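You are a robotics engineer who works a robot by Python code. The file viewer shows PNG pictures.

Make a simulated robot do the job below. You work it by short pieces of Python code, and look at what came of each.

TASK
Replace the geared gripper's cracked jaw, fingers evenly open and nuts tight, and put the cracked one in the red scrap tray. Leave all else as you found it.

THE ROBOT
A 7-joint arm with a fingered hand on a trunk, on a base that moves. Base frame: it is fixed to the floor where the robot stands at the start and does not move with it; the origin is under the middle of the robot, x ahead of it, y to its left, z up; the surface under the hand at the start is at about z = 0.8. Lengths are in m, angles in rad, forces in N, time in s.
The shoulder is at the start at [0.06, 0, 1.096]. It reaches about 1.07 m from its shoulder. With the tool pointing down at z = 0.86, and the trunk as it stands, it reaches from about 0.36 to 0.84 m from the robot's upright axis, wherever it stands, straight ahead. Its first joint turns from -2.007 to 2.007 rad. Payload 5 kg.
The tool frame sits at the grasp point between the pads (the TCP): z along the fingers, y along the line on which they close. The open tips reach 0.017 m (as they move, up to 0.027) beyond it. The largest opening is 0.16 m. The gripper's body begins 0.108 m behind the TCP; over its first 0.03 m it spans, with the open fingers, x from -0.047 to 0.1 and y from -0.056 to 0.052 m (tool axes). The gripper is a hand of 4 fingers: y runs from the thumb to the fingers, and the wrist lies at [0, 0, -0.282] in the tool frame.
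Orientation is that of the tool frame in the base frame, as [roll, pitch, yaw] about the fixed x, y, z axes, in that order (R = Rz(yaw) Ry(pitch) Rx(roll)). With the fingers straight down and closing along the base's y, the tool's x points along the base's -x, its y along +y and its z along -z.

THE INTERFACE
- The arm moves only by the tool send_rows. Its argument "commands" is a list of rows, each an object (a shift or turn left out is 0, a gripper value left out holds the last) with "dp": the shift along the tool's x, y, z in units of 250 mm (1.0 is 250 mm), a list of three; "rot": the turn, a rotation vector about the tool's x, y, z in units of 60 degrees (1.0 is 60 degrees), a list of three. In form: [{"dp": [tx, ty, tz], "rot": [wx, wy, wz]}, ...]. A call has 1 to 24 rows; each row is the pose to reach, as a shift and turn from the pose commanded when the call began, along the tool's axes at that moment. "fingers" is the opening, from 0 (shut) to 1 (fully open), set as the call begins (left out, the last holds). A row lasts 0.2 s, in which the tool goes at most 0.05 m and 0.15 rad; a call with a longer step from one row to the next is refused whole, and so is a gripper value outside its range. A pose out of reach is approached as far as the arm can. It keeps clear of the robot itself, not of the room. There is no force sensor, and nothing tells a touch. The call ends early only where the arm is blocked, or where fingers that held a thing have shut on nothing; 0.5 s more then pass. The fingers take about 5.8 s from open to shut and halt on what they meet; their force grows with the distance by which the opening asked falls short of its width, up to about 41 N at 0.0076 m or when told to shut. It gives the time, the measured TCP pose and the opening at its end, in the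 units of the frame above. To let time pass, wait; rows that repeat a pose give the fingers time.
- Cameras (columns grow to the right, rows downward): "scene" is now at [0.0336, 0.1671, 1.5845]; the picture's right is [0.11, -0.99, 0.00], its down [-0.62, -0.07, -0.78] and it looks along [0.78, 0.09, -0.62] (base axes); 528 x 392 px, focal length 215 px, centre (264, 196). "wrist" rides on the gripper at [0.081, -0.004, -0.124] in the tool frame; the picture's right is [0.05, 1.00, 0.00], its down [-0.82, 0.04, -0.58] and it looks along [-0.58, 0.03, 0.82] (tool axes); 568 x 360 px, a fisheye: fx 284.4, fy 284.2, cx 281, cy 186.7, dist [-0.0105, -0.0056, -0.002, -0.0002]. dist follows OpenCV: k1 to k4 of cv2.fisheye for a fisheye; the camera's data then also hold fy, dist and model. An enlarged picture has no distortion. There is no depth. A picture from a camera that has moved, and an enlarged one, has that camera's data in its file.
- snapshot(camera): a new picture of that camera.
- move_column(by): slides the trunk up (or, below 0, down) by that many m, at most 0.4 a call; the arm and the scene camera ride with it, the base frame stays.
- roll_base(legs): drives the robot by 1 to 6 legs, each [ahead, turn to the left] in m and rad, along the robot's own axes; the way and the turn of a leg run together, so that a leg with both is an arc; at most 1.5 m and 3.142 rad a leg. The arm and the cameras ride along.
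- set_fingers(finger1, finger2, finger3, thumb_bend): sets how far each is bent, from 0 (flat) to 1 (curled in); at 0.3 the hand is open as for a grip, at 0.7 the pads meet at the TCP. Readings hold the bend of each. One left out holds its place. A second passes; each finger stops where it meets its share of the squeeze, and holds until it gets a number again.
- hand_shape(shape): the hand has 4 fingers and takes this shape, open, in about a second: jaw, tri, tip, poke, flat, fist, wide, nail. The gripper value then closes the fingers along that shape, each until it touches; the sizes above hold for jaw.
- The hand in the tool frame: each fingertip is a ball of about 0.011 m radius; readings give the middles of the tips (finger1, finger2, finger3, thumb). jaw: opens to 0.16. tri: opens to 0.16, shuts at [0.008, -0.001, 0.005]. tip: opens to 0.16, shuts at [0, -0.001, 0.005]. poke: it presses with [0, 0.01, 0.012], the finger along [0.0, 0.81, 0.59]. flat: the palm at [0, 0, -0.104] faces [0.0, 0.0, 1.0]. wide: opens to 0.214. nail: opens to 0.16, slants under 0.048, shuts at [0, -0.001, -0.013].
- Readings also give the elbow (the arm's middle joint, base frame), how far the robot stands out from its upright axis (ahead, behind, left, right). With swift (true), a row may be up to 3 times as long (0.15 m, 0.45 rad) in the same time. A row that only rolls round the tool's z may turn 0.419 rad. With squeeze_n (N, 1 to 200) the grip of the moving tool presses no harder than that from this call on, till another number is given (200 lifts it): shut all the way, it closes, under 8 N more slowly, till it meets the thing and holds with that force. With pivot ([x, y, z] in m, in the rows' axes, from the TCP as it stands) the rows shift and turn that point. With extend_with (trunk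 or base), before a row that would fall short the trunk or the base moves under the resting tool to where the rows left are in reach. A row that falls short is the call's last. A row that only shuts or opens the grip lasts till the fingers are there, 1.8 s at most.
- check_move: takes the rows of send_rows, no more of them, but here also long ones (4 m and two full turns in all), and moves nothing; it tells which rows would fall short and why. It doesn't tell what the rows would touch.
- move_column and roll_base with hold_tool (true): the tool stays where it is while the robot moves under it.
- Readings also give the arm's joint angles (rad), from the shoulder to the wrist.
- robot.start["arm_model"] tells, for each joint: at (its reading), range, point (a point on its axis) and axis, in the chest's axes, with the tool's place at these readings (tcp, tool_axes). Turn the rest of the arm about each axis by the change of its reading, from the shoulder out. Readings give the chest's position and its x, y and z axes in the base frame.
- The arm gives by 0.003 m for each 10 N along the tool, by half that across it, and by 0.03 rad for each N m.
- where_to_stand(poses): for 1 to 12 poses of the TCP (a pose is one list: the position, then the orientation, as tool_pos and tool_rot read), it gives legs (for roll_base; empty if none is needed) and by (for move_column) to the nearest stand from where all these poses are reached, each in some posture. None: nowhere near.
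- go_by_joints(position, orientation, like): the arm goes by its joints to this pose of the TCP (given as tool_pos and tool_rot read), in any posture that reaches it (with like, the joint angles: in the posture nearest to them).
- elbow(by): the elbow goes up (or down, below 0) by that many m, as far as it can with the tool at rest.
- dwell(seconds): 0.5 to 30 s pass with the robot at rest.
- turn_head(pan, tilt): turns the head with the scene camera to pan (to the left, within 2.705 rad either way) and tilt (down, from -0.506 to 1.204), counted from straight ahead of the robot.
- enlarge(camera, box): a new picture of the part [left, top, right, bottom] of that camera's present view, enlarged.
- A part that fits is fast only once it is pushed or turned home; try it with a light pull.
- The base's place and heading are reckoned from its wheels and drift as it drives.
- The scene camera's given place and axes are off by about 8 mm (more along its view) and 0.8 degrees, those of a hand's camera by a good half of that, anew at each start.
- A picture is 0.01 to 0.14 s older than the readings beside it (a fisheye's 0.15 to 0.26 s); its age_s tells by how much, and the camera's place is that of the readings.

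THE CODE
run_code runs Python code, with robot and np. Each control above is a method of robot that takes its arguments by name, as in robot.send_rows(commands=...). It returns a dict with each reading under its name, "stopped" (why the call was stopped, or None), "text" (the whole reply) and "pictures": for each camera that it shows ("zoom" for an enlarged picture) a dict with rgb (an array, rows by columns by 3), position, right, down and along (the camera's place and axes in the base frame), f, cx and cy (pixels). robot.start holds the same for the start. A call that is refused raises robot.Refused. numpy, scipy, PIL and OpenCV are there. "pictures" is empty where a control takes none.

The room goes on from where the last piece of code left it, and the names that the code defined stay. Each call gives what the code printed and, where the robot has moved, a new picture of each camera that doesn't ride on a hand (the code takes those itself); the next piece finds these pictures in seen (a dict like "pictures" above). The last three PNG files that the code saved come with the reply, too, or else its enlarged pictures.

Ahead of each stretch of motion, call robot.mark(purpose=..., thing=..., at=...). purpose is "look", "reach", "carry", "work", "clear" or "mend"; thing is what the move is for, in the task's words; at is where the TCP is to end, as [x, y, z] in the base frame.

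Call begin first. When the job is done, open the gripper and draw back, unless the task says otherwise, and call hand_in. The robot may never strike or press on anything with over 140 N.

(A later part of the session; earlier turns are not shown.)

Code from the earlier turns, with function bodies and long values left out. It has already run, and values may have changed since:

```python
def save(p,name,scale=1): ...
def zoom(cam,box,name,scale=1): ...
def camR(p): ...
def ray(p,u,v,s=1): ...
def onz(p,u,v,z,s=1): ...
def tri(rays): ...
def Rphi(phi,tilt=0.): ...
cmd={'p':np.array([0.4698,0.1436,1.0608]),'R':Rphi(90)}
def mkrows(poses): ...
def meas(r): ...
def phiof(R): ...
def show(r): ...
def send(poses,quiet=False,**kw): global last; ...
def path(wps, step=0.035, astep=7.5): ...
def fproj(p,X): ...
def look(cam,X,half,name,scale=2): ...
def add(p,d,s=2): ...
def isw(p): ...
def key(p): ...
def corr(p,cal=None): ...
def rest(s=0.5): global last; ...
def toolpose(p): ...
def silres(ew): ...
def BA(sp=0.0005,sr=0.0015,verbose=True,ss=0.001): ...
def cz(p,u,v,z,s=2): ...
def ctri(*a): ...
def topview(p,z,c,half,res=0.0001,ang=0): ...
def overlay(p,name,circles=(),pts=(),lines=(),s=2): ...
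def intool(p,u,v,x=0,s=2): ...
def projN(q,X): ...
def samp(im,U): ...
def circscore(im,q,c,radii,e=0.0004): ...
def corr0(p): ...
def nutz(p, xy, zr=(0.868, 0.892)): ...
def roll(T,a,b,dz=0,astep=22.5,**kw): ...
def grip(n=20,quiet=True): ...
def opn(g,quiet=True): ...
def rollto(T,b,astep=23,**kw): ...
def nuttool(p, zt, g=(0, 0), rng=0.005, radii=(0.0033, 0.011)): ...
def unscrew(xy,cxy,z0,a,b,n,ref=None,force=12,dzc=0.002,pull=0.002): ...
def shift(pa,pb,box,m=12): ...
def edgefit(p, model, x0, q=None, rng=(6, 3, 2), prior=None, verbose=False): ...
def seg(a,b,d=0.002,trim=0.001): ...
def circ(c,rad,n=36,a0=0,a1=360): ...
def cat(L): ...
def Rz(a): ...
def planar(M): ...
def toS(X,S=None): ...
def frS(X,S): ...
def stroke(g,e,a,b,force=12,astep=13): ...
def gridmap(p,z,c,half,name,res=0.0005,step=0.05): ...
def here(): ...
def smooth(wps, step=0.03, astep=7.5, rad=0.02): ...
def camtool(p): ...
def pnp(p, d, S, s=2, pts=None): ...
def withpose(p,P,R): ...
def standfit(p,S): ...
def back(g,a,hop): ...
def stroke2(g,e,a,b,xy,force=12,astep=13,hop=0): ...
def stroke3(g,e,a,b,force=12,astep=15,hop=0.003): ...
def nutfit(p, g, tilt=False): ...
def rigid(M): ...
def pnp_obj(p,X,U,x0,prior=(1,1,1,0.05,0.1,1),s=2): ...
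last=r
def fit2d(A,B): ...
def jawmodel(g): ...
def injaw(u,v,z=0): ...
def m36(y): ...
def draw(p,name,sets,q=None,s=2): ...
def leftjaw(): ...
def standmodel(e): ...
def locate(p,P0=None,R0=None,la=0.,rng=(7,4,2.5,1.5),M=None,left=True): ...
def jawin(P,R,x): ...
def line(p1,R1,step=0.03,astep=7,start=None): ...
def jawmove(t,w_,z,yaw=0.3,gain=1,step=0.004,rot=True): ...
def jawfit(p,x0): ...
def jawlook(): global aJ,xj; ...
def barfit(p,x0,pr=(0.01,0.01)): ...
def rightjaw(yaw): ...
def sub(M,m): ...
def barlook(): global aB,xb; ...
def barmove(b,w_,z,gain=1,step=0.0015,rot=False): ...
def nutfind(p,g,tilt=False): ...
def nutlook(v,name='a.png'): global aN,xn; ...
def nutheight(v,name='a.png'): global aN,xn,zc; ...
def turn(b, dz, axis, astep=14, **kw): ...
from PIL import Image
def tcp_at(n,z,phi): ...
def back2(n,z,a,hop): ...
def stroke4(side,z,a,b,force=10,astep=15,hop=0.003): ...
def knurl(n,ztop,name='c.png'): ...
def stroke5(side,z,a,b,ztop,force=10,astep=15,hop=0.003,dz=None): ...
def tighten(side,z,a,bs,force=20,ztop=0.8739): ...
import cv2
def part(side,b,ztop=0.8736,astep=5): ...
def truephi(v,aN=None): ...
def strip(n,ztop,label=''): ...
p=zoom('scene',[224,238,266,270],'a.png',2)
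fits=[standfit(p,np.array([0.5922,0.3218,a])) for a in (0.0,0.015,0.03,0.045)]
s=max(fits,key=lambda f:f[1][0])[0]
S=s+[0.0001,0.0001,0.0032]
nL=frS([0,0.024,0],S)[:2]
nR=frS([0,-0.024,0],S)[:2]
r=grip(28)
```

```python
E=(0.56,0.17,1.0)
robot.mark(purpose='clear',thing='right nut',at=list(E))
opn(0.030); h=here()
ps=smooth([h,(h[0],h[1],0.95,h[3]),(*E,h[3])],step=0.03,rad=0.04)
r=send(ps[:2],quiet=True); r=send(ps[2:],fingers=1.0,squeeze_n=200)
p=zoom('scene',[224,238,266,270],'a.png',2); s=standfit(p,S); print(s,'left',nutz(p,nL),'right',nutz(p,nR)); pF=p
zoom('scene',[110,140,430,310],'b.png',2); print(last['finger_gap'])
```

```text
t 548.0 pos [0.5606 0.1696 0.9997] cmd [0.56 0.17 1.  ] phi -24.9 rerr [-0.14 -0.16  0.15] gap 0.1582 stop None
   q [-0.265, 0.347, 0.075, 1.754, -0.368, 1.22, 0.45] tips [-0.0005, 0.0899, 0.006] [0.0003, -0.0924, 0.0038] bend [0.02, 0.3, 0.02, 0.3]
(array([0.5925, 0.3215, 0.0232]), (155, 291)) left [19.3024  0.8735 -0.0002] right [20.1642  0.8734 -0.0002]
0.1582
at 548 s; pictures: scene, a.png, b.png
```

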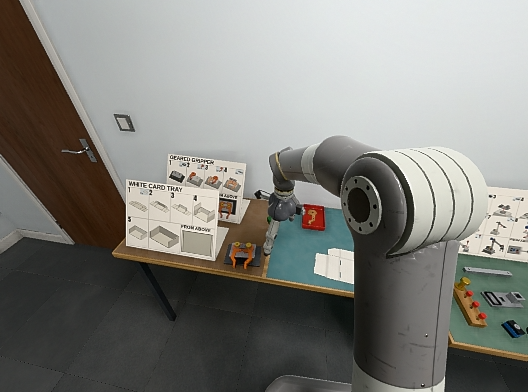

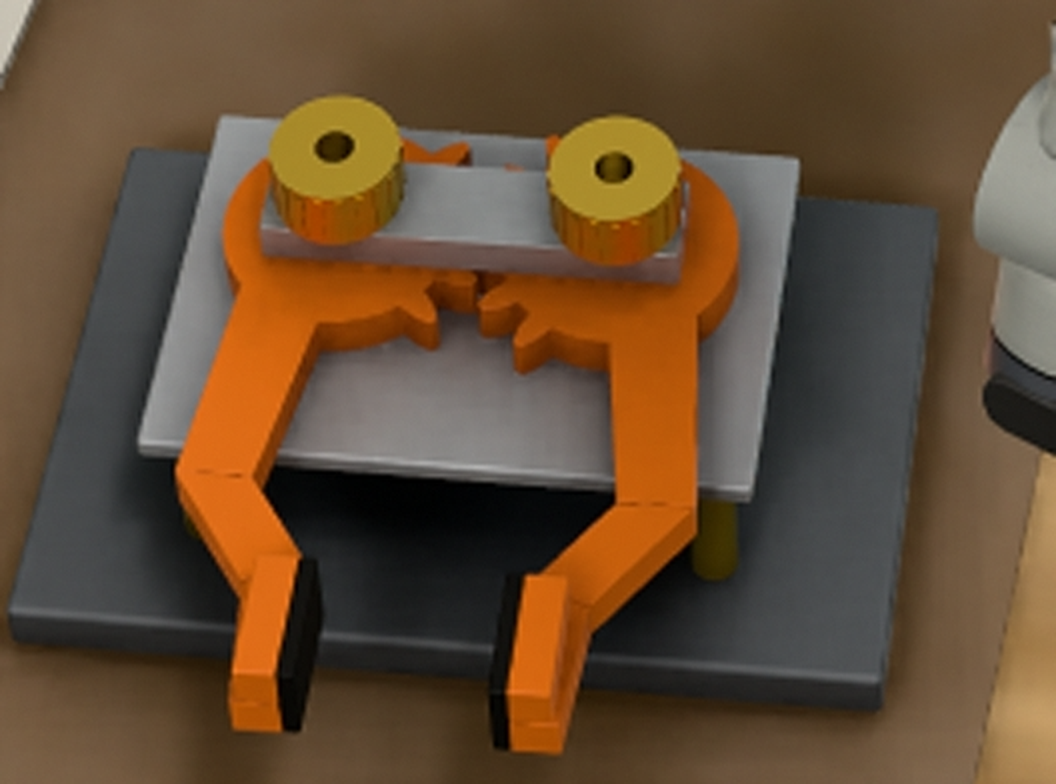

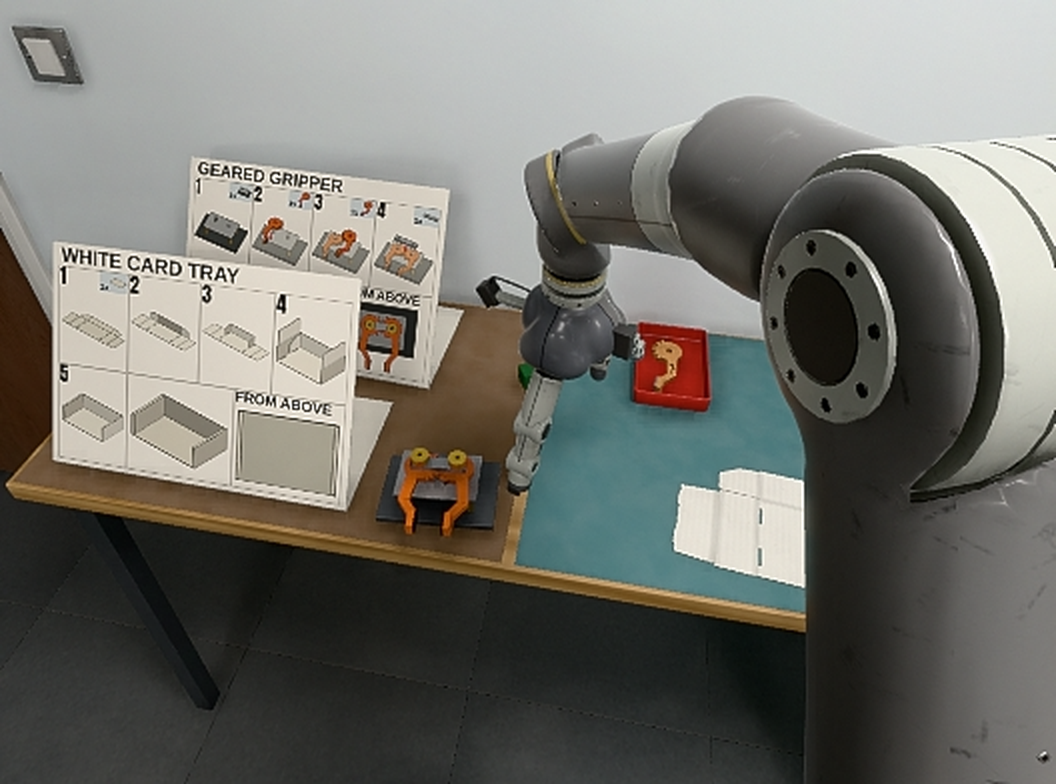

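```python
p=zoom('scene',[224,238,266,270],'tmp.jpg'); q=corr0(p); im=np.asarray(p['rgb']).astype(float)
C=[]
for n in (nL,nR):
    b=max((circscore(im,q,np.array([n[0]+x,n[1]+y,0.8735]),(0.0033,0.011)),n[0]+x,n[1]+y) for x in np.arange(-0.001,0.001,0.0001) for y in np.arange(-0.001,0.001,0.0001)); C.append(np.array(b[1:]))
mid=(C[0]+C[1])/2; ey=(C[0]-C[1])/np.linalg.norm(C[0]-C[1]); ex=np.array([ey[1],-ey[0]]); print(C,np.degrees(np.arctan2(ex[1],ex[0])))
def tv(z):
    i,j=np.mgrid[0:700,0:601]; u=0.04-i*0.0002; v=0.06-j*0.0002
    X=np.concatenate([mid+u[...,None]*ex+v[...,None]*ey,np.full(u.shape+(1,),z)],-1); return np.ascontiguousarray(samp(im,projN(q,X)).astype(np.uint8))
A=tv(0.861); B=tv(0.8535)
for img,rows in ((A,(580,600,620)),(B,(400,440,470))):
    for r_ in rows:
        row=img[r_].astype(int); m=(row[:,0]>170)&(row[:,2]<70); e=np.where(np.diff(m.astype(int)))[0]; print('u',round(40-r_*0.2),'edges mm',(60-(e+0.5)*0.2).round(1))
for img in (A,B): cv2.line(img,(300,0),(300,700),(0,255,255),1)
Image.fromarray(np.hstack([A,B])).save('a.png')
s0=robot.start['pictures']['scene']; s1=robot.snapshot(camera='scene')['pictures']['scene']
Image.fromarray(np.vstack([s0['rgb'][130:350],s1['rgb'][130:350]])).resize((1320,1100),Image.LANCZOS).save('b.png')
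w=robot.snapshot(camera='wrist')['pictures']['wrist']; Image.fromarray(w['rgb']).resize((1136,720)).save('c.png')
```

```text
[array([0.5919, 0.3459]), array([0.5932, 0.2979])] 1.4614796547527862
u -76 edges mm [ 26.7  17.3 -19.9 -26.7 -30.7 -31.3]
u -80 edges mm [ 24.3  17.3 -19.9 -26.9]
u -84 edges mm [ 23.9  17.1 -20.1 -26.9]
u -40 edges mm [ 41.1  27.3 -29.3 -42.3]
u -48 edges mm [ 41.7  28.5 -30.7 -43.7]
u -54 edges mm [ 41.3  28.3 -30.1 -42.5]
at 548 s; pictures: a.png, b.png, c.png
```

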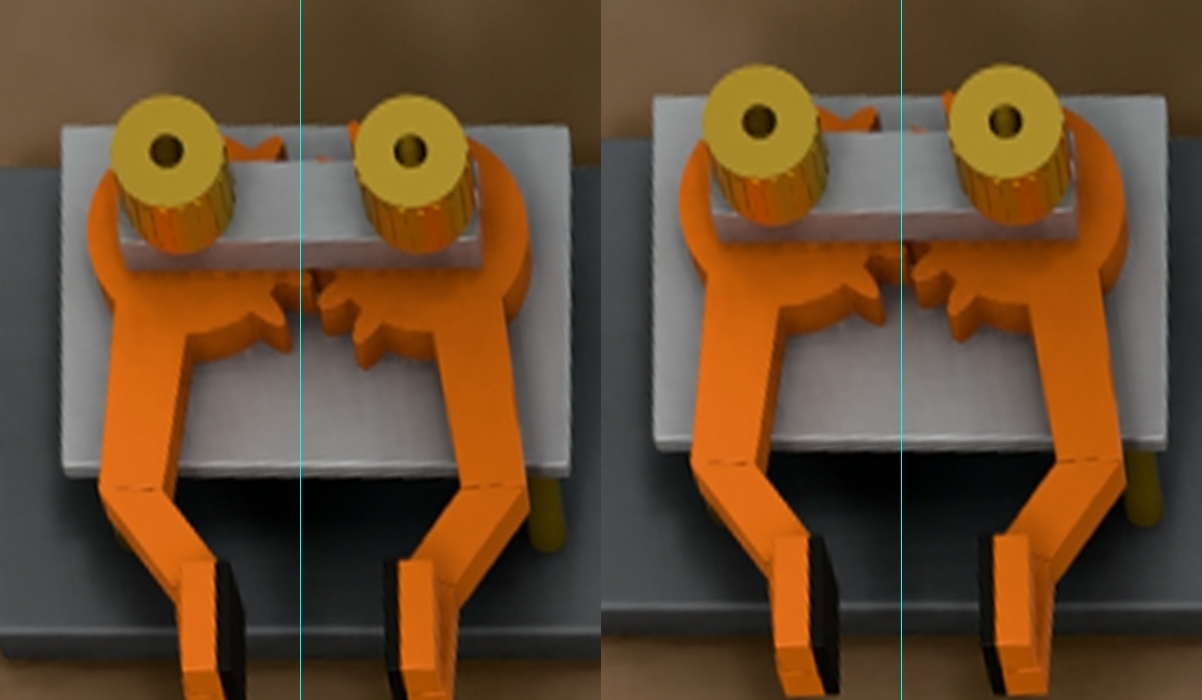

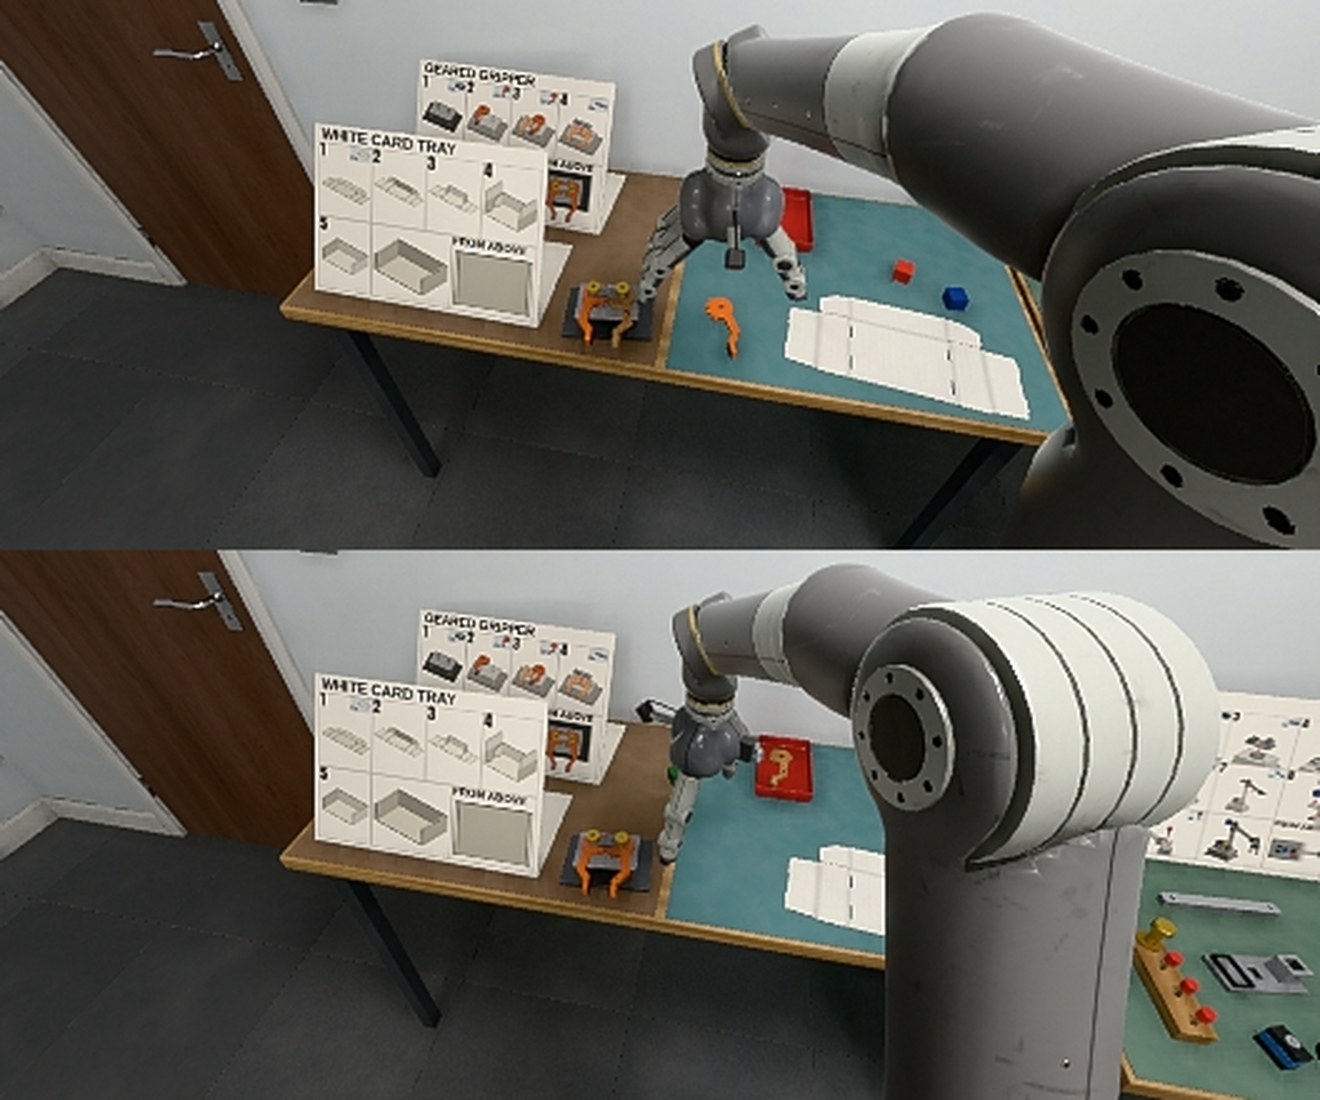

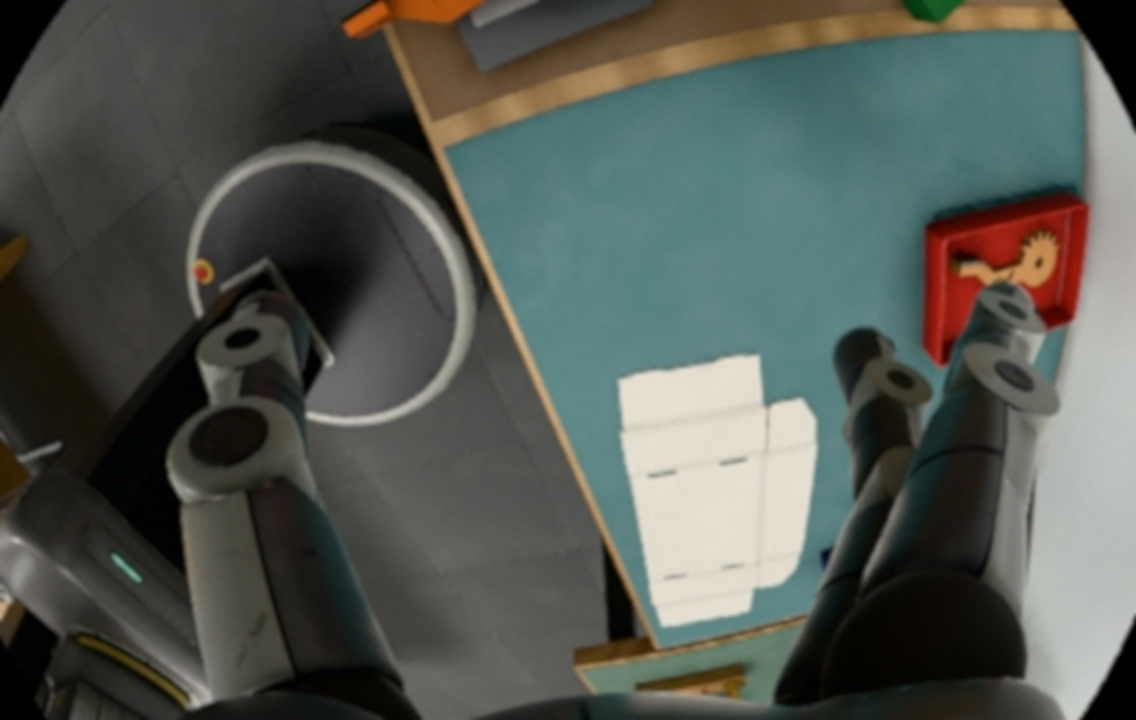

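Request:
hand_in()

```text
Handed in.
```

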